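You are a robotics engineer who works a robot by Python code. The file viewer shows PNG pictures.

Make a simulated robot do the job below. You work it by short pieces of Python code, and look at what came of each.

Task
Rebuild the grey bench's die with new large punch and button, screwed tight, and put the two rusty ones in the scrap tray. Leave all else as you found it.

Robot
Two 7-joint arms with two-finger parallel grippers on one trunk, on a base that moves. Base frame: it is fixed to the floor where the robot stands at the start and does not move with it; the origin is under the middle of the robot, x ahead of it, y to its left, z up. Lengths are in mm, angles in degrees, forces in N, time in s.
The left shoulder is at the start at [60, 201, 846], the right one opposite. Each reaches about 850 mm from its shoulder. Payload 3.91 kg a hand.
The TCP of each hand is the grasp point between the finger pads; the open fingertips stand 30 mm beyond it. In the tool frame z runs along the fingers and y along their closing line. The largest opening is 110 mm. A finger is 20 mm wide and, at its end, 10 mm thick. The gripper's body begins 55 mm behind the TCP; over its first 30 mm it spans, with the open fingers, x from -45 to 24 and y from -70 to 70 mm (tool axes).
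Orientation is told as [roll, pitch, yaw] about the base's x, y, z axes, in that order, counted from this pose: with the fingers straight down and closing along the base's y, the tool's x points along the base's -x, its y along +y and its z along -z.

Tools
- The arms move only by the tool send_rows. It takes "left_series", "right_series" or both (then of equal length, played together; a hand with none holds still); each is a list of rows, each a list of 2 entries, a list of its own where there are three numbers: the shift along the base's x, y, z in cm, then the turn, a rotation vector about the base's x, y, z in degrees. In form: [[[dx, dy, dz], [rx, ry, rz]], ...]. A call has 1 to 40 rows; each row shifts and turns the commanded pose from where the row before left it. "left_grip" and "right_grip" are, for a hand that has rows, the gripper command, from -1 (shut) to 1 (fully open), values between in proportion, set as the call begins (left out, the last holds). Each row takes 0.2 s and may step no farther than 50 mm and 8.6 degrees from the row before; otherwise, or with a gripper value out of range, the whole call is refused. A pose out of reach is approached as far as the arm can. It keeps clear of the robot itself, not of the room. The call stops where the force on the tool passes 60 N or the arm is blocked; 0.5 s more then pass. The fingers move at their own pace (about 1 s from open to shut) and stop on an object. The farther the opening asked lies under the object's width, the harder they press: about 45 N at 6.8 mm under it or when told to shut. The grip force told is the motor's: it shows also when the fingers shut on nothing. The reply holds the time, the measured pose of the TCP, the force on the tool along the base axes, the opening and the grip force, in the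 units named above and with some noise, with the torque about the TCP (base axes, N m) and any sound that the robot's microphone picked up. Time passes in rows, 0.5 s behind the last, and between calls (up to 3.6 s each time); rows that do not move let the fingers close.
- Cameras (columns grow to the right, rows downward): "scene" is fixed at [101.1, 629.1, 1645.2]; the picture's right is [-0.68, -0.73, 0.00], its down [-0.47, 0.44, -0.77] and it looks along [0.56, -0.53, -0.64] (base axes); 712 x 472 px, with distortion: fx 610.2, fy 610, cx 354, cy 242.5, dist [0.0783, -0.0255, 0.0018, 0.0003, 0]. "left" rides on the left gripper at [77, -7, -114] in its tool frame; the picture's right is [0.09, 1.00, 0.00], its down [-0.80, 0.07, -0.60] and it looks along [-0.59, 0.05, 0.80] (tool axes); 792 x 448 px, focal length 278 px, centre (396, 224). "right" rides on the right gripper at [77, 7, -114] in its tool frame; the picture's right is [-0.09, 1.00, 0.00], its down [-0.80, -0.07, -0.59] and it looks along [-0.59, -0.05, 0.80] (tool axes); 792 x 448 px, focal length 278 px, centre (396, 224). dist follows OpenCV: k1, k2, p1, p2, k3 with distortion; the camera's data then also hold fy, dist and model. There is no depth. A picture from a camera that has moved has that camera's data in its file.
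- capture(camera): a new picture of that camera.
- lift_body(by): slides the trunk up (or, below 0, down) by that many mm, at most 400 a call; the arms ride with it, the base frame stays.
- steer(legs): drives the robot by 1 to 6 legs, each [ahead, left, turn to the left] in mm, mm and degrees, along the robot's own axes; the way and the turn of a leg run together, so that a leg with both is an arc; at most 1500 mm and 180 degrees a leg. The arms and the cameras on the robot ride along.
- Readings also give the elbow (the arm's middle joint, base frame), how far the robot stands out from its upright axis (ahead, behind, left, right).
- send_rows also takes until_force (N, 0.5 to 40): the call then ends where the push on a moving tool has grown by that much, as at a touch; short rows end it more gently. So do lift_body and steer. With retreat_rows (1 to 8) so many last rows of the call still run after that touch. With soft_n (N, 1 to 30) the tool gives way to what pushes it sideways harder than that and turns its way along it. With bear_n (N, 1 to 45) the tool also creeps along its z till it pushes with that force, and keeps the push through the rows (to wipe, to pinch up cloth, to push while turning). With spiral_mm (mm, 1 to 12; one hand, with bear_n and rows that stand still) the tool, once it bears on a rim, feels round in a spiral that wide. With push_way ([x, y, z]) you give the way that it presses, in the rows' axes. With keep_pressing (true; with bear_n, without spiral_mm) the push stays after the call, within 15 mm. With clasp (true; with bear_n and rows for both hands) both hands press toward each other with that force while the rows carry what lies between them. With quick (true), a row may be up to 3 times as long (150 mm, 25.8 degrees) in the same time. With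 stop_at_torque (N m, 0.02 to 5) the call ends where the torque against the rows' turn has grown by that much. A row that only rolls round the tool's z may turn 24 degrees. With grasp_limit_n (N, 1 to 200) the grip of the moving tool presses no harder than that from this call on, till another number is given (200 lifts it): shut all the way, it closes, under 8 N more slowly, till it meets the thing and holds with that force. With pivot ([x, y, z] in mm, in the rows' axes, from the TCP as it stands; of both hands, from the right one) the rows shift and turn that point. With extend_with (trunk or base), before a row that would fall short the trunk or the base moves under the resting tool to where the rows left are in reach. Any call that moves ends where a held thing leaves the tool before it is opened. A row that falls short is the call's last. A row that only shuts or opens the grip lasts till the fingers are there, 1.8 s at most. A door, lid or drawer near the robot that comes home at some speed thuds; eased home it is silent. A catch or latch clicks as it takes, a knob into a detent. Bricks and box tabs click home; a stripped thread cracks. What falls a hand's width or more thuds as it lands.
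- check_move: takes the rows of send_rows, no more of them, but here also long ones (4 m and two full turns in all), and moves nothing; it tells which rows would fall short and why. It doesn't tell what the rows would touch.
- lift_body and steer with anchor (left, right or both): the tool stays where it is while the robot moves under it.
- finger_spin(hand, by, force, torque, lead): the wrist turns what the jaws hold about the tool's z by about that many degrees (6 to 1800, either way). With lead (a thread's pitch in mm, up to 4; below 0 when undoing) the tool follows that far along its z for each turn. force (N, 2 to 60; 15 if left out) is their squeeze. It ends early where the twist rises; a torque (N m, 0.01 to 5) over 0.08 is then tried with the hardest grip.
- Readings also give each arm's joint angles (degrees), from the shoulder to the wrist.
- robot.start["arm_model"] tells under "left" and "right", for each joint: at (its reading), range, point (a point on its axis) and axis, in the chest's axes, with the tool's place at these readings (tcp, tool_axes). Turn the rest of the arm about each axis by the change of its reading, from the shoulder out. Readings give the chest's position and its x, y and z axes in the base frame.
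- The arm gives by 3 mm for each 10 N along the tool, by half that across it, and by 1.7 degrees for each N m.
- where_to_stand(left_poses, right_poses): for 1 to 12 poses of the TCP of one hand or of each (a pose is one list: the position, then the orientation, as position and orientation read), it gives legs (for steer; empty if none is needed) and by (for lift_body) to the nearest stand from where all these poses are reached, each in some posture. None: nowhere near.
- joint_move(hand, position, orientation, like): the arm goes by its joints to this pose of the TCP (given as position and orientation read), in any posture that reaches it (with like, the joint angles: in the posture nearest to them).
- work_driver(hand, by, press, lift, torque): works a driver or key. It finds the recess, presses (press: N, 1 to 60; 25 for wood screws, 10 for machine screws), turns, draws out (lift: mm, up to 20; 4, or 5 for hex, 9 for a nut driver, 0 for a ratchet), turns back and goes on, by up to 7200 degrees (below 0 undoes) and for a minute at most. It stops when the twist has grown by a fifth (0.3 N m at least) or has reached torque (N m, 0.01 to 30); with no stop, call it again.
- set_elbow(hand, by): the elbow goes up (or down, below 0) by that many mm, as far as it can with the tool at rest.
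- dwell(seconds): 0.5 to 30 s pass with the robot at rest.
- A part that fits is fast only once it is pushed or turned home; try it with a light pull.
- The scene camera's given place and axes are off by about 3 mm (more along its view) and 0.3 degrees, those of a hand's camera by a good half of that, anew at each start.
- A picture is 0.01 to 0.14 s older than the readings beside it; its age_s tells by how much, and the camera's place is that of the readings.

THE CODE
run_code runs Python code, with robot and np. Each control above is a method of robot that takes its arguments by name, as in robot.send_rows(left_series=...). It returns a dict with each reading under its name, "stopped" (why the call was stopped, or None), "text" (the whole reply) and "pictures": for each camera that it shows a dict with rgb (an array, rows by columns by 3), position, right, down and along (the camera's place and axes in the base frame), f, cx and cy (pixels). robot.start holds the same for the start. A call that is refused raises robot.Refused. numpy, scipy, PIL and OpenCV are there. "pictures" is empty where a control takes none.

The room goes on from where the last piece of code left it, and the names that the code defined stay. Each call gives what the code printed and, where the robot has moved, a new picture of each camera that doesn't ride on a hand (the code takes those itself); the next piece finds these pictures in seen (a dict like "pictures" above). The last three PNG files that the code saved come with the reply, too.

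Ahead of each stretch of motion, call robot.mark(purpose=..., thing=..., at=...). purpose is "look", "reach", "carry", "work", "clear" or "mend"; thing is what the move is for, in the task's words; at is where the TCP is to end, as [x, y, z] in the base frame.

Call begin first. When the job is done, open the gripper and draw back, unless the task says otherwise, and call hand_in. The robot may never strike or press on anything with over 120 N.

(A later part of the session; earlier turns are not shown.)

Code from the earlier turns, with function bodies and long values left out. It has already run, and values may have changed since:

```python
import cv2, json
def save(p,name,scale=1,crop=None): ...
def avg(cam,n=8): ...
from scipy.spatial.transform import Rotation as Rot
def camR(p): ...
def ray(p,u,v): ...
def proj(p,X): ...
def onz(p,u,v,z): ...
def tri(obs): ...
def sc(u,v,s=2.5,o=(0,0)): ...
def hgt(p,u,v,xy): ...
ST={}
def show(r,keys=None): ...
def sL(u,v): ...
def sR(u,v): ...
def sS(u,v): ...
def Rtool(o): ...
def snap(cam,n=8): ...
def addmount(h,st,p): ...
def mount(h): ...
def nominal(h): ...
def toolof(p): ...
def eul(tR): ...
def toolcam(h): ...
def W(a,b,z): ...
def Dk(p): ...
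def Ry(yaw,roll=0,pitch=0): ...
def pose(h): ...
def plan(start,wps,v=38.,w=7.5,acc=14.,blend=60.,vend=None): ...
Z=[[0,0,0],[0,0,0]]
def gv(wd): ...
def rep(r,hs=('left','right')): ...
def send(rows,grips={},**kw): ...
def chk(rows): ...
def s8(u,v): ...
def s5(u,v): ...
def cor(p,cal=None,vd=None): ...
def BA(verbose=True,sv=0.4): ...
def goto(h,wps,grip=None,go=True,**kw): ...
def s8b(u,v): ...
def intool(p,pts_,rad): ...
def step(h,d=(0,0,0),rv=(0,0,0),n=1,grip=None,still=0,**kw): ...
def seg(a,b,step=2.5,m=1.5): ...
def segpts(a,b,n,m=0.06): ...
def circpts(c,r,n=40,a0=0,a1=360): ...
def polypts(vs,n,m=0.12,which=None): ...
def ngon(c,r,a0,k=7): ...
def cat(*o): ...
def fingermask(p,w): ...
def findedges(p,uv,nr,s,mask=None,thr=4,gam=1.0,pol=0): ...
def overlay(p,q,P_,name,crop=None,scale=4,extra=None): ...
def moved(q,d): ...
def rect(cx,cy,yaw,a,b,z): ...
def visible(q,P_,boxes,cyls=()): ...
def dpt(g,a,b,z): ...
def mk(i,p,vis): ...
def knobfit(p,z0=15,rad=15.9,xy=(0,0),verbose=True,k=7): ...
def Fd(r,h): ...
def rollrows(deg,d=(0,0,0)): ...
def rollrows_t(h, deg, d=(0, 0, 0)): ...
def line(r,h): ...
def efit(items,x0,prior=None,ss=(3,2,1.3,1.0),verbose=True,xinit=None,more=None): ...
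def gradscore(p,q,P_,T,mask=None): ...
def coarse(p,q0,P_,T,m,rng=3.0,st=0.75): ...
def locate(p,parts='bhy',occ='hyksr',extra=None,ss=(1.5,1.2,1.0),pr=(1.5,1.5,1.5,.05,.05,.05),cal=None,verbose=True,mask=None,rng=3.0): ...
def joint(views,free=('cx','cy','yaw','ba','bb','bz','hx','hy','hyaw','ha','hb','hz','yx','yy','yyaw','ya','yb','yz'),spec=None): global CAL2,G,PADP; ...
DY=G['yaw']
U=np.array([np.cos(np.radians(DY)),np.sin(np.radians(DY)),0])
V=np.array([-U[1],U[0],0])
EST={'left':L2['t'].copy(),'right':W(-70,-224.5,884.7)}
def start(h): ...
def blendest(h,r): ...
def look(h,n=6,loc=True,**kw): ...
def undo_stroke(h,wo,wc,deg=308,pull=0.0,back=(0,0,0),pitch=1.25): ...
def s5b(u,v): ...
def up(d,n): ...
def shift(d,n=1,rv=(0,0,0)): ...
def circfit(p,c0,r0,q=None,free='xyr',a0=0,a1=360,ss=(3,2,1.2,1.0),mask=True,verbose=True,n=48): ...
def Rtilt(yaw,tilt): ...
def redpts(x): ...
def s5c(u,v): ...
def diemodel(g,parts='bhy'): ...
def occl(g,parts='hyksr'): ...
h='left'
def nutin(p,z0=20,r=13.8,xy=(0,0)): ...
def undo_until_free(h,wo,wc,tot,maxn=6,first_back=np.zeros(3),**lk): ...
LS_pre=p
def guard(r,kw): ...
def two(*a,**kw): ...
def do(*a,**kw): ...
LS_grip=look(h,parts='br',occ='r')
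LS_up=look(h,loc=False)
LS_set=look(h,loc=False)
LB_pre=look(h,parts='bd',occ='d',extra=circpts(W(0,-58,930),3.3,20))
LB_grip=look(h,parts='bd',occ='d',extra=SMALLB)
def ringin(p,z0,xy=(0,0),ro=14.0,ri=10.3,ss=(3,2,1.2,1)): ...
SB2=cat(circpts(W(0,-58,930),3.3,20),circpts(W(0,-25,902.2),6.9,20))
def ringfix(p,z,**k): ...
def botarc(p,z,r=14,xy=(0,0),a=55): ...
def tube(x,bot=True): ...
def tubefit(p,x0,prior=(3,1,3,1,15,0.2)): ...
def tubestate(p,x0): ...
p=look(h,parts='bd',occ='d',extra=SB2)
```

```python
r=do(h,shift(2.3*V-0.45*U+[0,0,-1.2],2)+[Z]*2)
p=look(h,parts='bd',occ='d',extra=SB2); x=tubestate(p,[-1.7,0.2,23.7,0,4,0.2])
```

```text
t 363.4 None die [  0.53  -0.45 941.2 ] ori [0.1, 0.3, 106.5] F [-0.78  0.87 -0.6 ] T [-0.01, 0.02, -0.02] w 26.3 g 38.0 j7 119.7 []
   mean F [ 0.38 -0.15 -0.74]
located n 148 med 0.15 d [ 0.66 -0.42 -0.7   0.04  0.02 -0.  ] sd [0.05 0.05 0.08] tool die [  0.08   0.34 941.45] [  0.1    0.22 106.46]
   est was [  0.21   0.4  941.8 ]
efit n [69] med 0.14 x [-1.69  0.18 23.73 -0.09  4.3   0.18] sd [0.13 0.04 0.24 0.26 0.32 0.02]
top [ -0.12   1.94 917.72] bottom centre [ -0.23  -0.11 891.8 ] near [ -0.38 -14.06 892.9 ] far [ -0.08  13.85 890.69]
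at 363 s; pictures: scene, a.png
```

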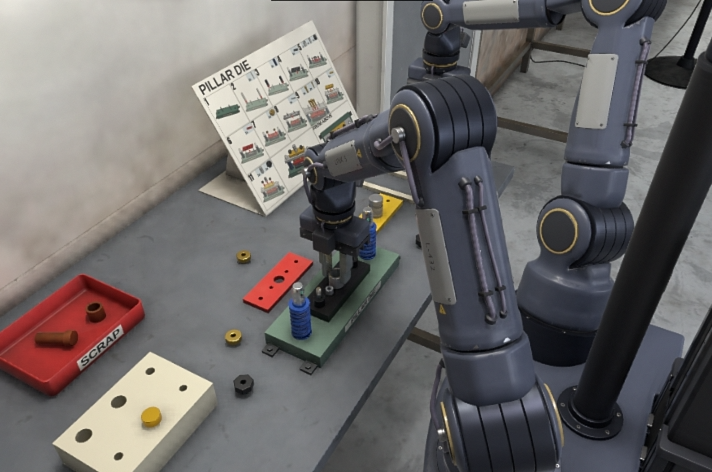

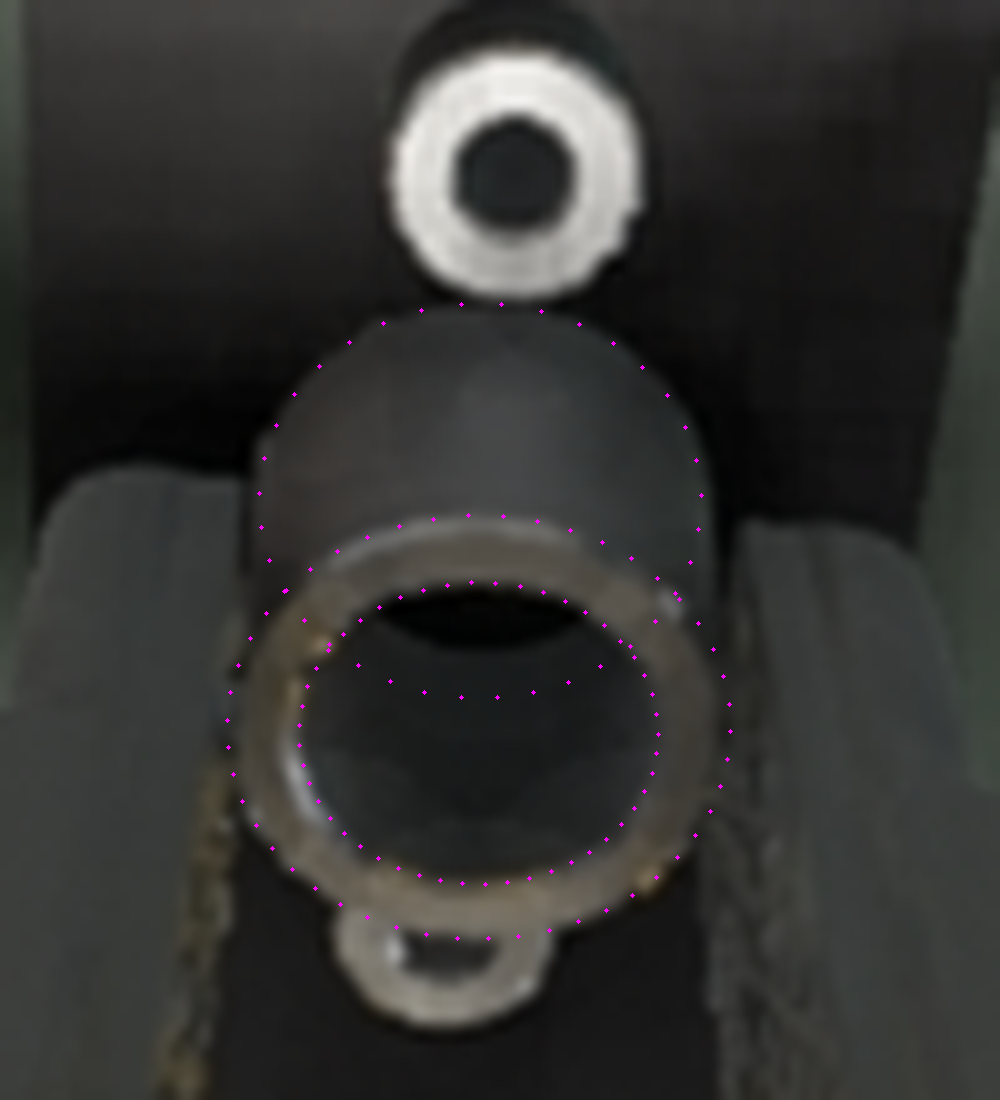

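```python
r=do(h,shift(0.5*V+[0,0,-1.0],1)+up(-4,5)+[Z]*2,until_force=4.5)
p=look(h,parts='bd',occ='d',extra=SB2); x=tubestate(p,[-1.7,0.2,23.7,0,4,0.2])
```

```text
t 365.2 None die [ -1.08   0.78 937.5 ] ori [0.0, 0.4, 106.4] F [1.07 0.09 0.3 ] T [0.0, -0.05, 0.0] w 26.3 g 37.7 j7 119.6 []
   mean F [ 1.49 -0.19 -0.68]
located n 150 med 0.154 d [ 0.96 -0.56 -0.14  0.06  0.01 -0.02] sd [0.04 0.04 0.08] tool die [ -0.36   1.79 937.28] [ -0.04   0.3  106.47]
   est was [  0.08   0.84 936.45]
efit n [69] med 0.159 x [-1.67  0.18 23.7  -0.09  4.33  0.15] sd [0.14 0.04 0.24 0.26 0.34 0.03]
top [ -0.5    3.34 913.57] bottom centre [ -0.54   1.25 887.66] near [ -0.69 -12.71 888.79] far [ -0.39  15.2  886.53]
at 365 s; pictures: scene, a.png
```

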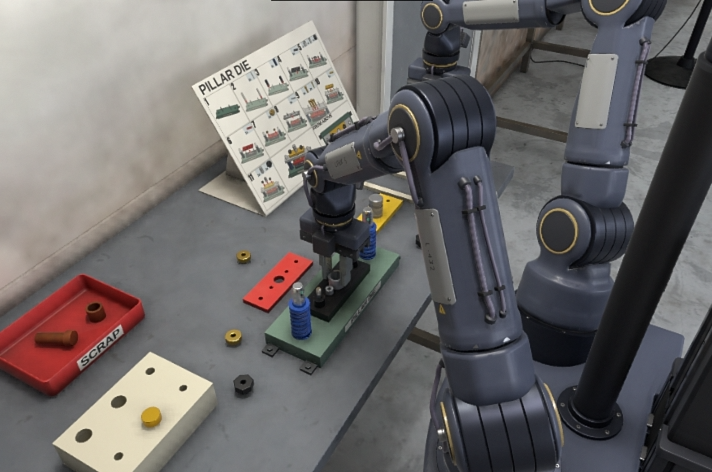

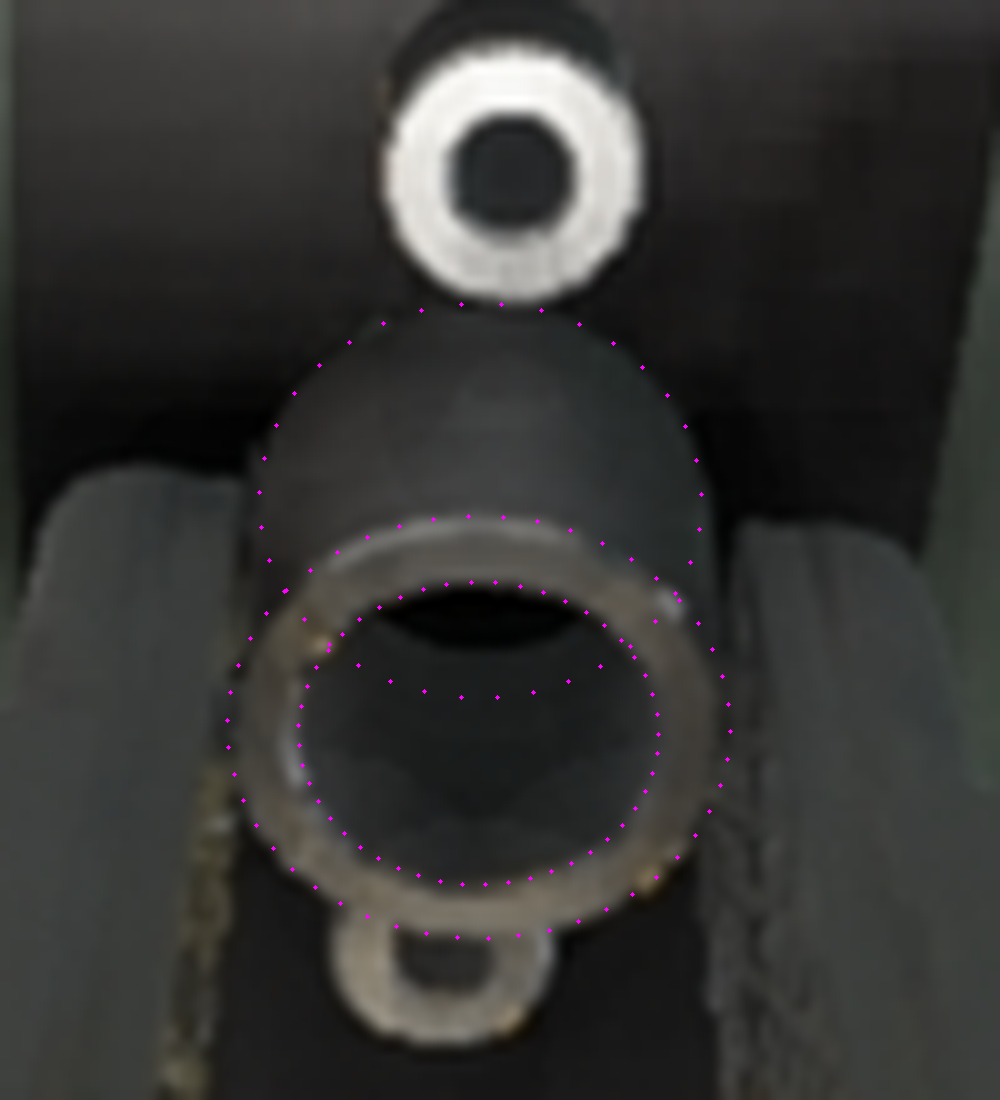

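```python
robot.mark(purpose='carry',thing="the new large button",at=W(0,0,926).tolist())
r=do(h,shift(-1.5*V+0.25*U+[0,0,-7],5)+up(-6,5)+[Z]*2,until_force=8)
p=look(h,parts='bd',occ='d',extra=SB2); x=tubestate(p,[-1.3,0.2,23.7,0,1,0.2])
```

```text
t 367.8 None die [ -0.18  -0.03 925.2 ] ori [0.2, 0.0, 106.4] F [-0.59  3.53  3.2 ] T [0.16, 0.02, -0.01] w 26.3 g 37.6 j7 119.6 []
   mean F [-0.45  3.62  4.47]
located n 146 med 0.171 d [ 0.73  0.13  0.68  0.03 -0.    0.03] sd [0.04 0.03 0.07] tool die [ -0.1   -0.05 925.16] [  0.18  -0.15 106.43]
   est was [ -0.11   0.29 924.28]
efit n [70] med 0.098 x [-1.64  0.18 23.69 -0.08  2.59  0.2 ] sd [0.13 0.04 0.24 0.25 0.33 0.02]
top [ -0.33   1.65 901.48] bottom centre [ -0.46   0.55 875.5 ] near [ -0.62 -13.44 876.1 ] far [ -0.3   14.53 874.9 ]
at 368 s; pictures: scene, a.png
```

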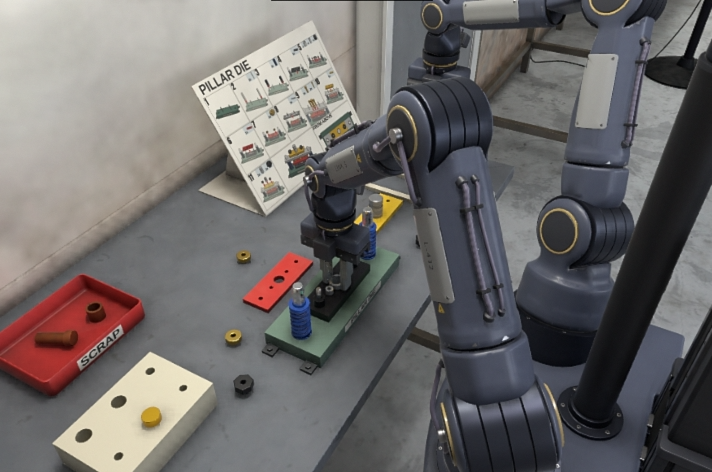

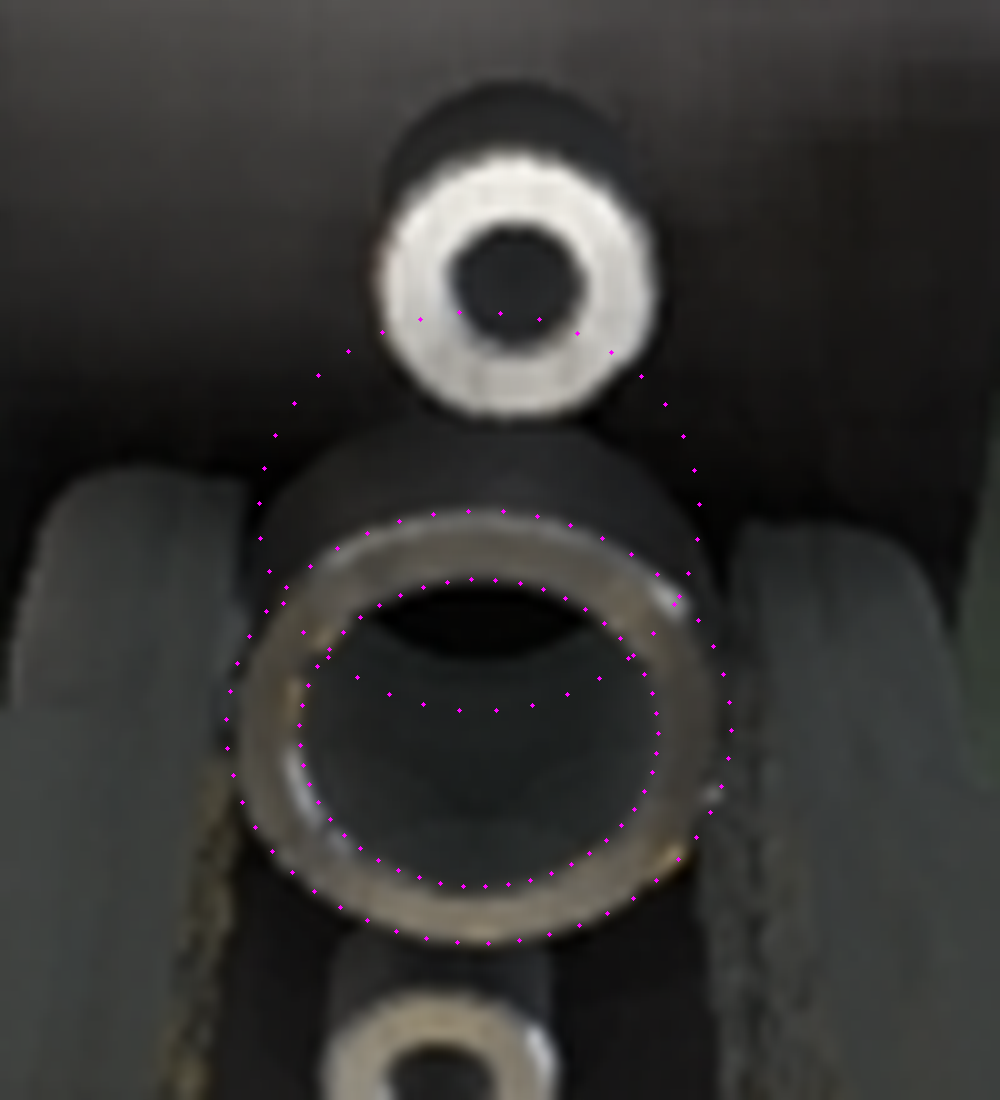

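```python
robot.mark(purpose='clear',thing="the new large button",at=W(0,0,950).tolist())
r=do(h,shift([0,0,1.0])+[Z]*2+up(8,1)+up(16,1),42)
p=look(h,parts='bd',occ='d',extra=SB2); LN_in=p
for pp in (LB_pre,p):
    xx=ringin(pp,48,(-1,0)); print(xx,Dk(pp['t']+pp['R']@xx[:3])); xx=tubefit(pp,[*xx[:3],0,0,0.05],(2,2,3,5,5,0.2)); print(Dk(pp['t']+pp['R']@xx[:3]))
    for c0,r0 in ((W(0,-58,930),3.3),(W(0,-25,902.2),6.9),(W(0,25,902.2),6.9)): circfit(pp,c0,r0,ss=(2,1.2,1))
save(p,'a.png',5,(290,0,520,250))
robot.mark(purpose='reach',thing="the die's red stripper",at=W(120,13.5,884).tolist())
wl=[(W(10,1,975),None,25),(W(120,13,965),Ry(DY+90),35),(W(120,13,905),None)]
two(None,wl,gl=70,pl=dict(v=30,acc=9))
p=look(h,loc=False); LS_pre2=p; save(p,'b.png',2)
```

```text
t 369.3 None die [ -0.11  -1.51 947.7 ] ori [0.1, 0.4, 106.4] F [0.24 0.45 0.3 ] T [0.02, -0.04, -0.01] w 42.3 g 0.0 j7 119.9 []
located n 147 med 0.168 d [ 1.07 -0.54  0.28  0.06 -0.03  0.02] sd [0.05 0.05 0.09] tool die [  0.01  -0.71 948.36] [  0.03   0.34 106.47]
   est was [ -0.1   -0.05 950.16]
[-2.36  0.39 48.15  0.01] [ -0.11   0.21 902.16]
efit n [96] med 0.117 x [-2.47  0.42 48.4   1.67 -0.43  0.01] sd [0.21 0.04 0.46 0.6  0.56 0.02]
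[ -0.14   0.32 901.91]
circle [  0.08 -57.96 930.  ] r 3.14 n 48 med 0.07 sd [0.02 0.02 0.   0.02]
circle [  0.01 -24.89 902.2 ] r 6.83 n 48 med 0.08 sd [0.03 0.03 0.   0.02]
circle [ -0.    25.31 902.2 ] r 7.03 n 48 med 0.13 sd [0.05 0.06 0.   0.04]
[-1.04  0.47 46.75  0.14] [ -0.48   0.06 901.61]
efit n [96] med 0.119 x [-0.8   0.46 46.23  0.88  0.53  0.13] sd [0.22 0.04 0.47 0.56 0.54 0.02]
[ -0.47  -0.18 902.13]
circle [  0.16 -57.41 930.  ] r 3.14 n 48 med 0.06 sd [0.02 0.02 0.   0.02]
circle [ -0.08 -24.68 902.2 ] r 6.82 n 48 med 0.07 sd [0.03 0.03 0.   0.02]
circle [  0.08  25.36 902.2 ] r 7.09 n 48 med 0.13 sd [0.05 0.06 0.   0.04]
t 371.5 stopped: None ["left joints allow a turn about the tool's z of: [320.0, -80.0]"]
  left pos [808.6, 151.9, 903.3] die [118.1   13.11 903.3 ] ori [0.1, 0.4, 106.8] F(die) [ 0.04 -0.22  0.5 ] T [0.0, 0.0, 0.02] w 70.1 g 0.2 
     j [-40.5, 62.1, -26.2, 69.0, 6.1, 60.7, 111.8] elb [533.0, 175.1, 1264.6]
    left est [120.  13. 905.] cam-pose die [118.51  14.16 904.36] [  0.07   0.26 106.97]
at 372 s; pictures: scene, a.png, b.png
```

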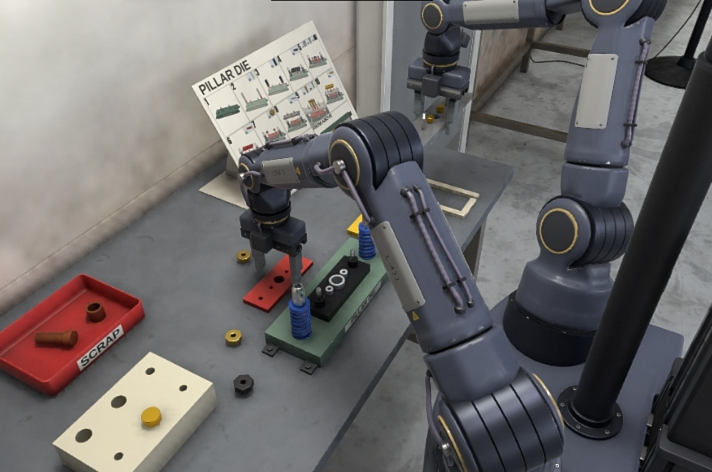

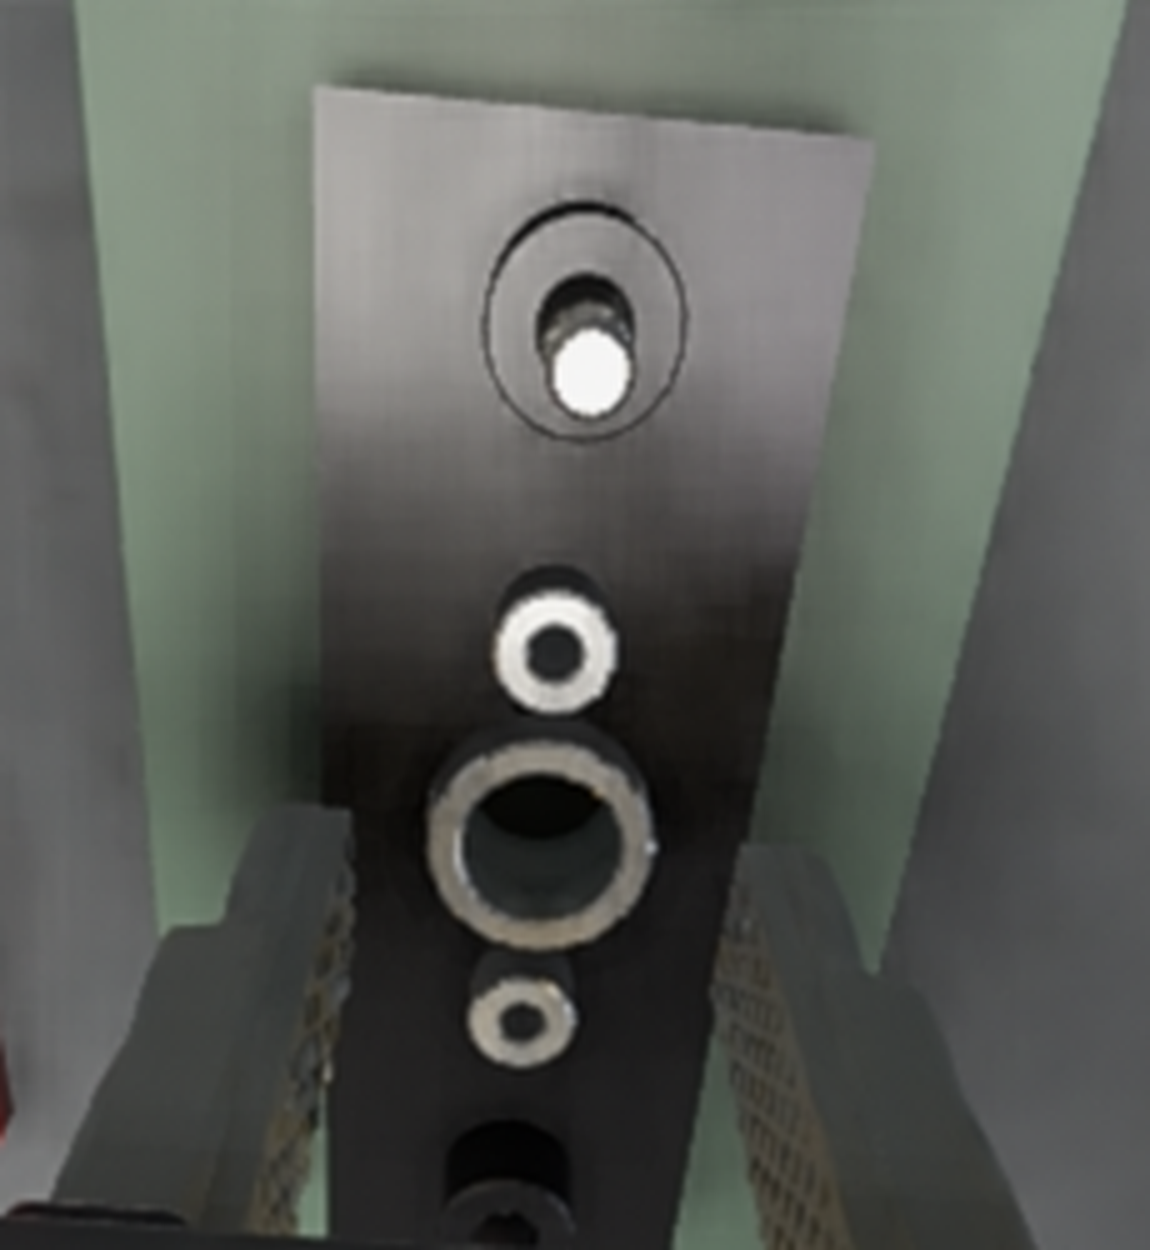

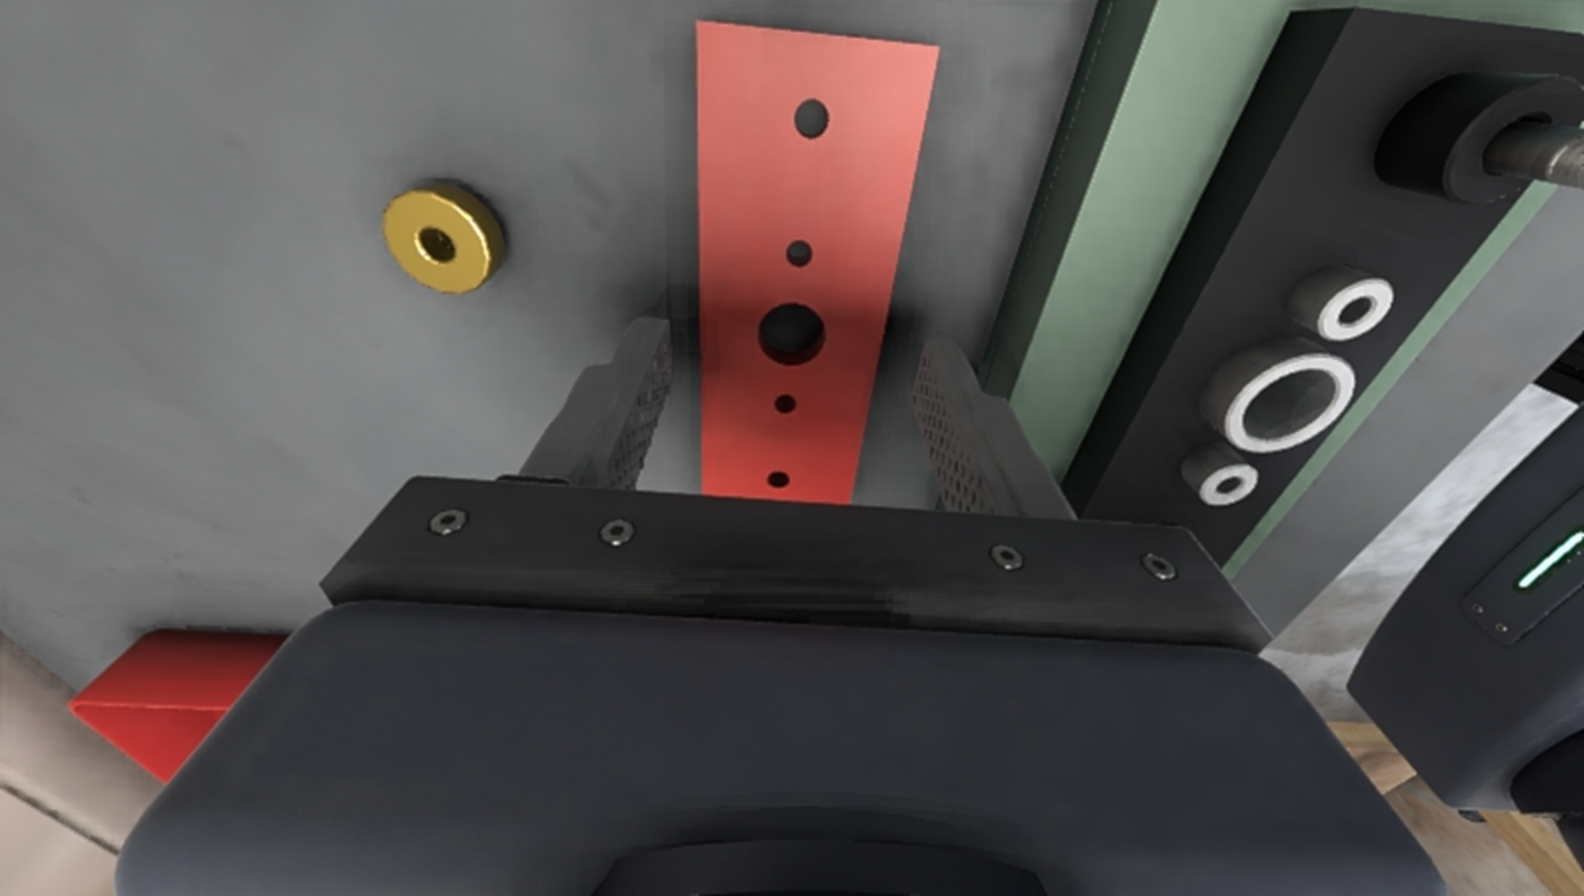

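```python
def platepts(x,kind):
    # tool frame: long axis along tool x
    R_=Rot.from_rotvec(np.radians(x[3:6])).as_matrix()
    o=[polypts([np.array(v,float) for v in([-75.15,-28.06,0],[75.15,-28.06,0],[75.15,28.06,0],[-75.15,28.06,0])],[40,16,40,16],0.03)]
    if kind=='red': o+=[circpts([0,0,0],10.33,30),circpts([25,0,0],3.6,14),circpts([-25,0,0],3.6,14),circpts([58,0,0],4.6,20)]
    else: o+=[circpts([58,0,0],4.6,20)]
    P_,T=cat(*o); return x[:3]+P_@R_.T,T@R_.T
def platein(p,x0,kind='red',prior=(3,3,3,.3,.3,1.5),ss=(4,3,2,1.2,1),sel=None):
    q=cor(toolcam(p['cam'])); m=fingermask(p,p['w']); P_,T=platepts(np.array(x0,float),kind)
    d0=-coarse(p,q,P_,T,m,3.0)
    x=efit([(p,lambda x:(q,*platepts(x,kind)),m)],x0,prior,ss=(2,1.2,1),verbose=False,xinit=np.array(x0,float)+np.r_[d0,0,0,0]); print('plate in tool',x,'med',round(efit.med,3),'sd',efit.sd); return x
xs_ref=platein(LS_up,[1,0,24.5,0,0,0]); platein(LS_grip,[1,0,24.5,0,0,0]); platein(LS_set,[1,0,24.5,0,0,0])
xs=platein(LS_pre2,[1,-1,45,0,0,0]); R_=pose(h)[1]
d=R_@(xs[:3]-[0.5,0,24.3]); print(d)
two(None,[(EST[h]+d,Rot.from_rotvec(R_@np.radians(xs[3:6]*[0,0,1])).as_matrix()@Ry(eul(R_)[2]))],pl=dict(v=10,acc=6))
p=look(h,loc=False); xs=platein(p,[0.5,0,24.3,0,0,0])
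```

```text
plate in tool [ 1.1   0.02 24.39  0.06  0.33  0.11] med 0.117 sd [0.02 0.03 0.06 0.23 0.1  0.03]
plate in tool [ 1.1   0.04 24.41  0.    0.38  0.11] med 0.11 sd [0.02 0.03 0.06 0.23 0.1  0.03]
plate in tool [ 1.11  0.03 24.33 -0.19  0.15  0.09] med 0.112 sd [0.02 0.02 0.06 0.23 0.1  0.03]
plate in tool [ 1.24 -1.24 44.75 -0.21 -0.22 -0.13] med 0.109 sd [0.02 0.02 0.07 0.24 0.12 0.03]
[  1.4   -0.44 -20.45]
t 372.7 stopped: None ["left joints allow a turn about the tool's z of: [320.0, -80.0]"]
  left pos [810.8, 152.9, 883.4] die [120.5   13.42 883.4 ] ori [-0.3, -0.1, 106.9] F(die) [ 0.26 -0.5   0.6 ] T [0.02, 0.0, -0.02] w 70.1 g 0.0 
     j [-40.0, 64.0, -26.1, 69.5, 6.1, 58.1, 111.8] elb [540.7, 173.1, 1255.0]
    left est [121.21  12.16 884.55] cam-pose die [120.22  13.19 885.24] [ -0.27  -0.05 107.01]
plate in tool [ 1.7   0.   24.82 -0.3   0.08 -0.11] med 0.11 sd [0.02 0.02 0.06 0.23 0.1  0.03]
at 373 s; pictures: scene
```

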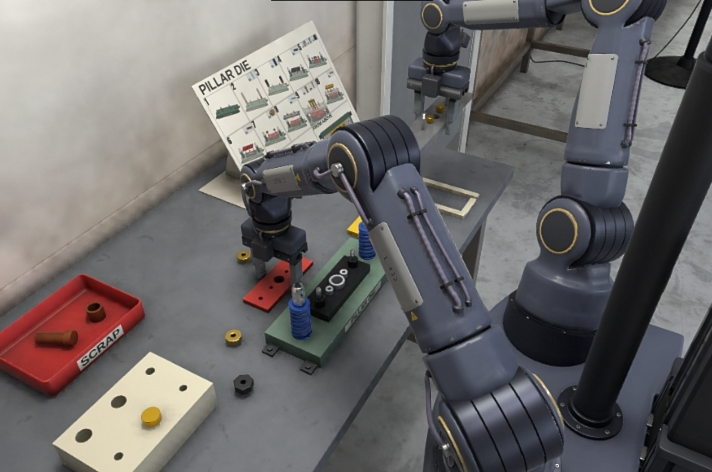

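```python
for pp in (LS_pre,LS_grip,LB_pre,LB_grip,LN_in):
    x=circfit(pp,W(217.8,-9.8,864.3),13.5,ss=(3,2,1.2,1))
r=do(h,shift(-0.7*V+[0,0,-0.6])+[Z]*3,42)
p=look(h,loc=False); xs=platein(p,[1,0,24.3,0,0,0])
EST[h]=W(120.3,13.2,884)
robot.mark(purpose='carry',thing="the die's red stripper",at=W(0,1,943).tolist())
wl=[(W(120,13,985),None,45),(W(0,1,990),Ry(DY+90),14),(W(0,1,972),None)]
two(None,wl,pl=dict(v=26,acc=7))
p=look(h,loc=False); LS_over=p; save(p,'a.png',2); xs=platein(p,[1,0,24.3,0,0,0])
```

```text
circle [217.76  -9.83 864.3 ] r 13.44 n 48 med 0.07 sd [0.05 0.05 0.   0.03]
circle [217.58  -9.91 864.3 ] r 13.41 n 48 med 0.09 sd [0.04 0.05 0.   0.03]
circle [218.53  -9.65 864.3 ] r 13.44 n 48 med 0.08 sd [0.04 0.05 0.   0.03]
circle [218.2   -9.86 864.3 ] r 13.52 n 48 med 0.1 sd [0.04 0.05 0.   0.03]
circle [218.02  -9.39 864.3 ] r 13.44 n 48 med 0.12 sd [0.04 0.05 0.   0.03]
 t 374.3 None die [119.5   12.89 883.9 ] ori [-0.2, -0.1, 106.9] F [1.32 1.58 0.9 ] T [0.15, 0.2, -0.05] w 55.5 g 44.8 j7 111.9 []
   mean F [0.09 1.68 0.5 ]
plate in tool [ 1.45  0.02 24.99 -0.24  0.19 -0.04] med 0.122 sd [0.02 0.03 0.06 0.24 0.1  0.03]
t 377.3 stopped: None ["left joints allow a turn about the tool's z of: [340.0, -90.0]"]
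  left pos [700.5, 103.1, 971.5] die [  0.43  -1.78 971.5 ] ori [0.1, 0.0, 107.5] F(die) [ 0.3   0.64 -5.4 ] T [0.0, -0.02, -0.01] w 55.5 g 44.8 
     j [-56.6, 45.3, -28.6, 91.1, 4.1, 58.9, 121.2] elb [438.4, 172.1, 1338.9]
    left est [ -0.   1. 972.] cam-pose die [  0.89  -0.01 971.77] [  0.18   0.04 107.49]
plate in tool [ 1.44  0.   25.05  0.07  0.32  0.  ] med 0.133 sd [0.02 0.03 0.06 0.23 0.1  0.03]
at 377 s; pictures: scene, a.png
```

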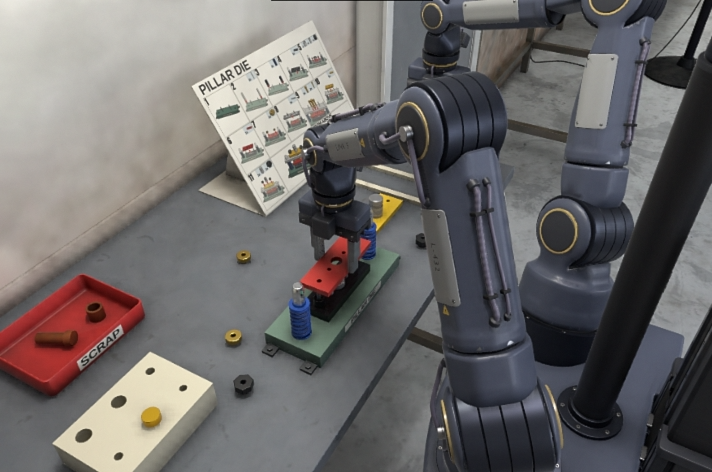

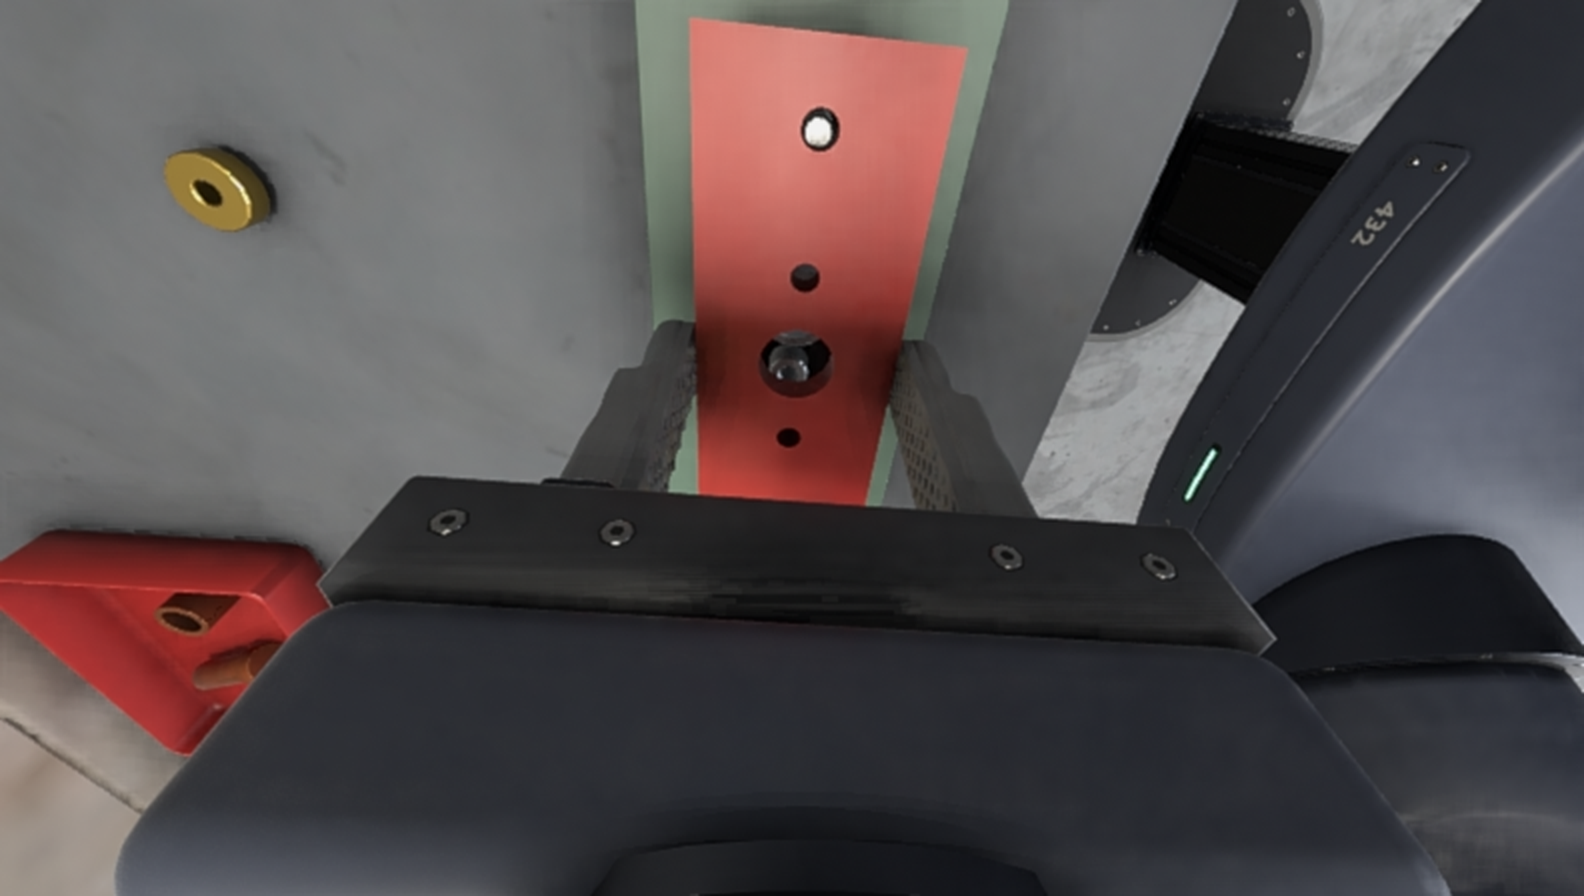

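```python
NRpos=W(217.9,-9.8,864.3)
def heldmask(p,x,hole=True,thick=10):
    q=cor(toolcam(p['cam'])); R_=Rot.from_rotvec(np.radians(x[3:6])).as_matrix(); m=np.zeros((448,792),np.uint8)
    B=np.array([[a,b,c] for a in(-76,76) for b in(-29.2,29.2) for c in(0,thick)])@R_.T+x[:3]
    cv2.fillConvexPoly(m,cv2.convexHull(np.round(proj(q,B)-0.5).astype(np.int32)),1)
    if hole:
        Hh=circpts([58,0,thick],4.3,20)[0]@R_.T+x[:3]; cv2.fillConvexPoly(m,cv2.convexHull(np.round(proj(q,Hh)-0.5).astype(np.int32)),0)
    return m
def locS(p,xs,hole=True):
    ex=cat(circpts(NRpos,13.45,48),circpts(W(0,-58,930),3.15,24)) if hole else circpts(NRpos,13.45,48)
    locate(p,parts='b',occ='',extra=ex,mask=heldmask(p,xs,hole),rng=3.75)
    R_=p['R']@Rot.from_rotvec(np.radians(xs[3:6]*[0,0,1])).as_matrix(); c=p['t']+p['R']@xs[:3]
    print('plate centre',Dk(c),'hole R',Dk(c+R_@[58,0,10]),'hole L',Dk(c+R_@[-58,0,10]),'yaw',eul(R_)[2]-DY-90); return c,R_
locS(LS_grip,xs_ref,False); locS(LS_up,xs_ref); c,R_=locS(LS_over,xs); EST[h]=LS_over['t'].copy()
overlay(p,p['q'],p['used'],'a.png',(60,0,520,260),3.5); overlay(p,p['q'],p['used'],'b.png',(385,40,435,90),16)
```

```text
located n 87 med 0.118 d [ 1.25  0.11 -0.58 -0.05  0.09 -0.01] sd [0.06 0.18 0.09] tool die [  0.04   1.17 943.67] [  0.07  -0.08 107.15]
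plate centre [ -0.01   0.11 919.27] hole R [ -0.07 -57.88 909.19] hole L [  0.02  58.12 909.36] yaw -0.04278403237540829
located n 120 med 0.149 d [ 1.12 -0.09  0.13 -0.03  0.06  0.02] sd [0.05 0.05 0.09] tool die [  0.3    0.8  970.62] [  0.09  -0.13 107.17]
plate centre [  0.24  -0.24 946.23] hole R [  0.21 -58.22 936.09] hole L [  0.25  57.78 936.36] yaw -0.0223264760796269
located n 116 med 0.142 d [-0.24 -1.06  0.19 -0.04  0.06 -0.01] sd [0.06 0.05 0.09] tool die [  0.34  -0.95 971.97] [  0.25   0.05 107.47]
plate centre [  0.24  -2.41 946.91] hole R [  0.59 -60.42 936.97] hole L [ -0.19  55.58 936.86] yaw 0.38774257670935697
at 377 s; pictures: a.png, b.png
```

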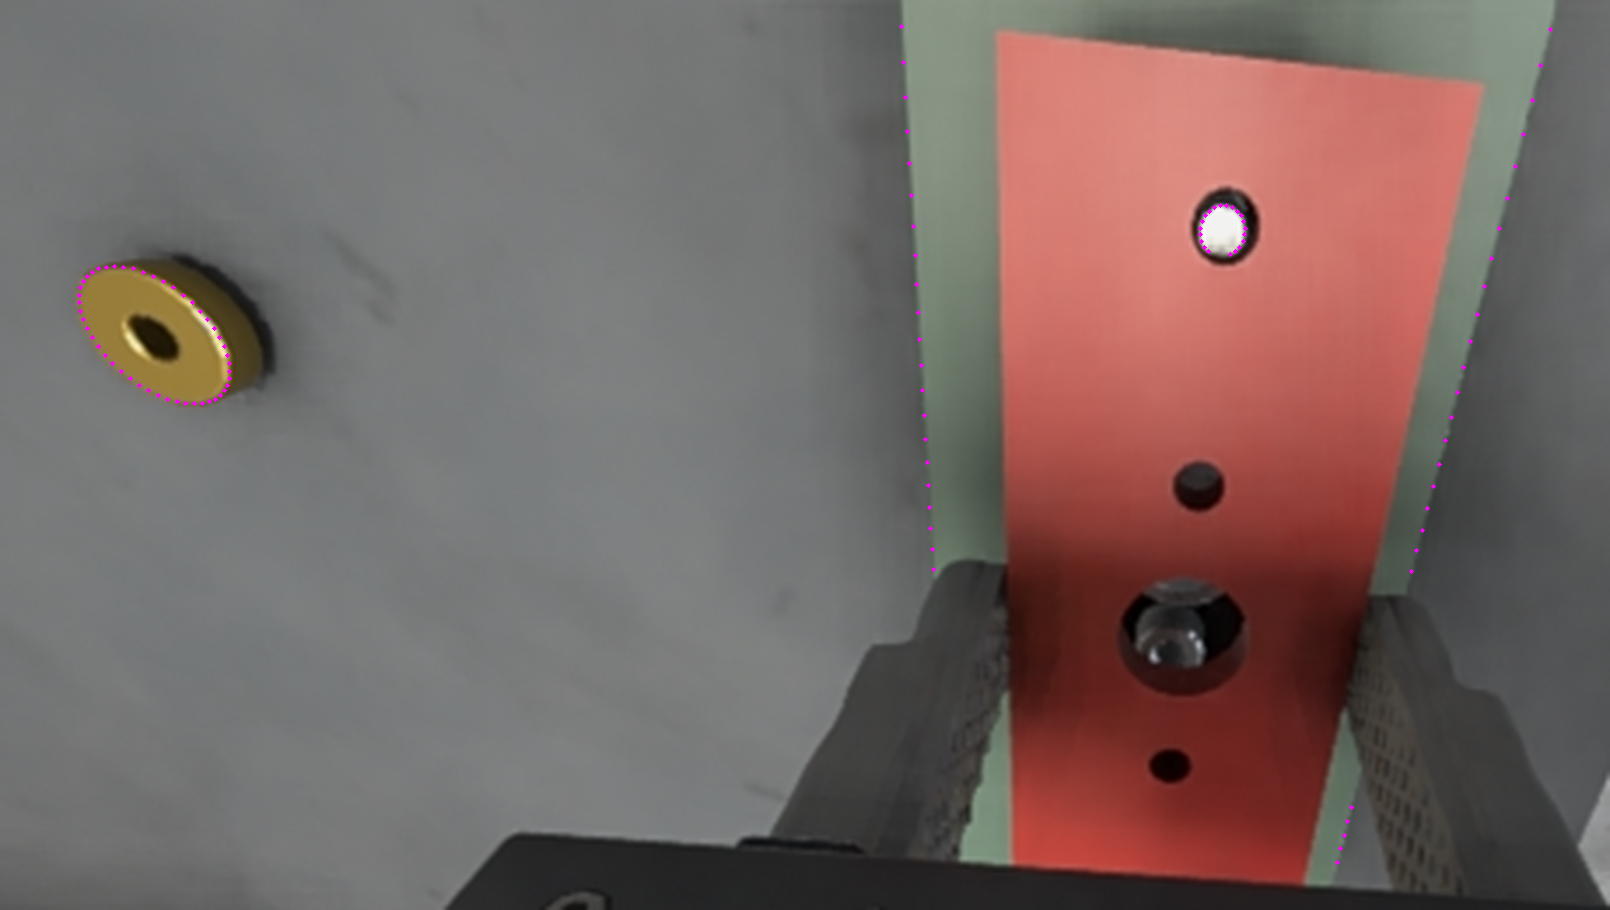

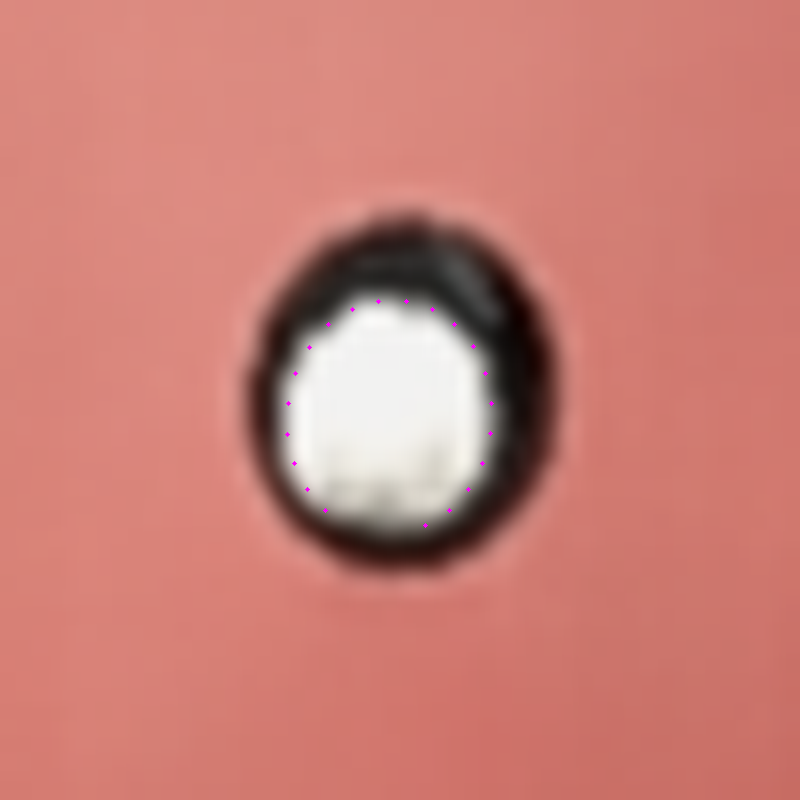

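```python
r=do(h,shift(-0.24*U+2.6*V+[0,0,-4],2,rv=(0,0,-0.4)))
p=look(h,loc=False); c,R_=locS(p,xs); EST[h]=p['t'].copy()
e=Dk(c); yw=eul(R_)[2]-DY-90
```

```text
t 378.0 None die [  0.01   2.64 967.5 ] ori [0.3, 0.1, 106.9] F [ 0.67 -0.21 -7.4 ] T [0.01, 0.02, 0.05] w 55.5 g 44.9 j7 120.4 []
located n 116 med 0.148 d [ 0.98 -1.26 -0.62 -0.04  0.09  0.03] sd [0.05 0.05 0.09] tool die [  0.53   1.64 968.  ] [  0.32   0.01 106.95]
plate centre [  0.39   0.21 942.95] hole R [  0.2  -57.79 932.96] hole L [  0.47  58.21 932.95] yaw -0.13198318214145388
at 378 s; pictures: scene
```

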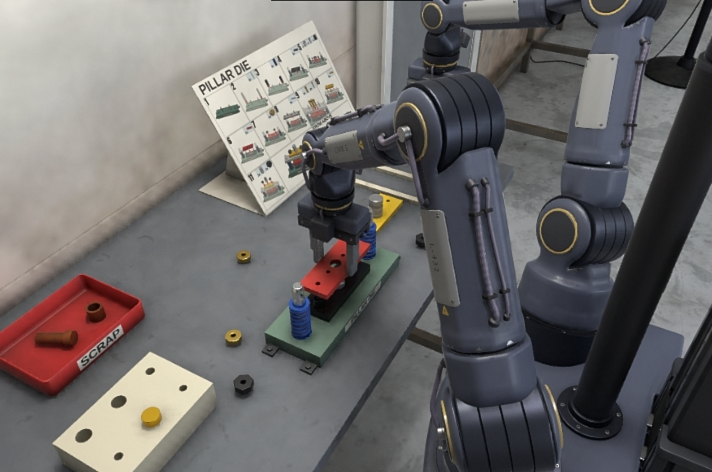

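```python
import inspect
p=snap('left',8); p['w']=ST['left_grip_width']
c,R_=locS(p,xs)
save(p,'a.png',1.6)
s=snap('scene',4); save(s,'s.png',1.8)
```

```text
located n 116 med 0.147 d [ 0.98 -1.26 -0.63 -0.04  0.09  0.03] sd [0.05 0.05 0.09] tool die [  0.53   1.64 968.  ] [  0.32   0.01 106.95]
plate centre [  0.39   0.21 942.95] hole R [  0.2  -57.79 932.96] hole L [  0.47  58.21 932.94] yaw -0.1312015570592422
at 378 s; pictures: a.png, s.png
```

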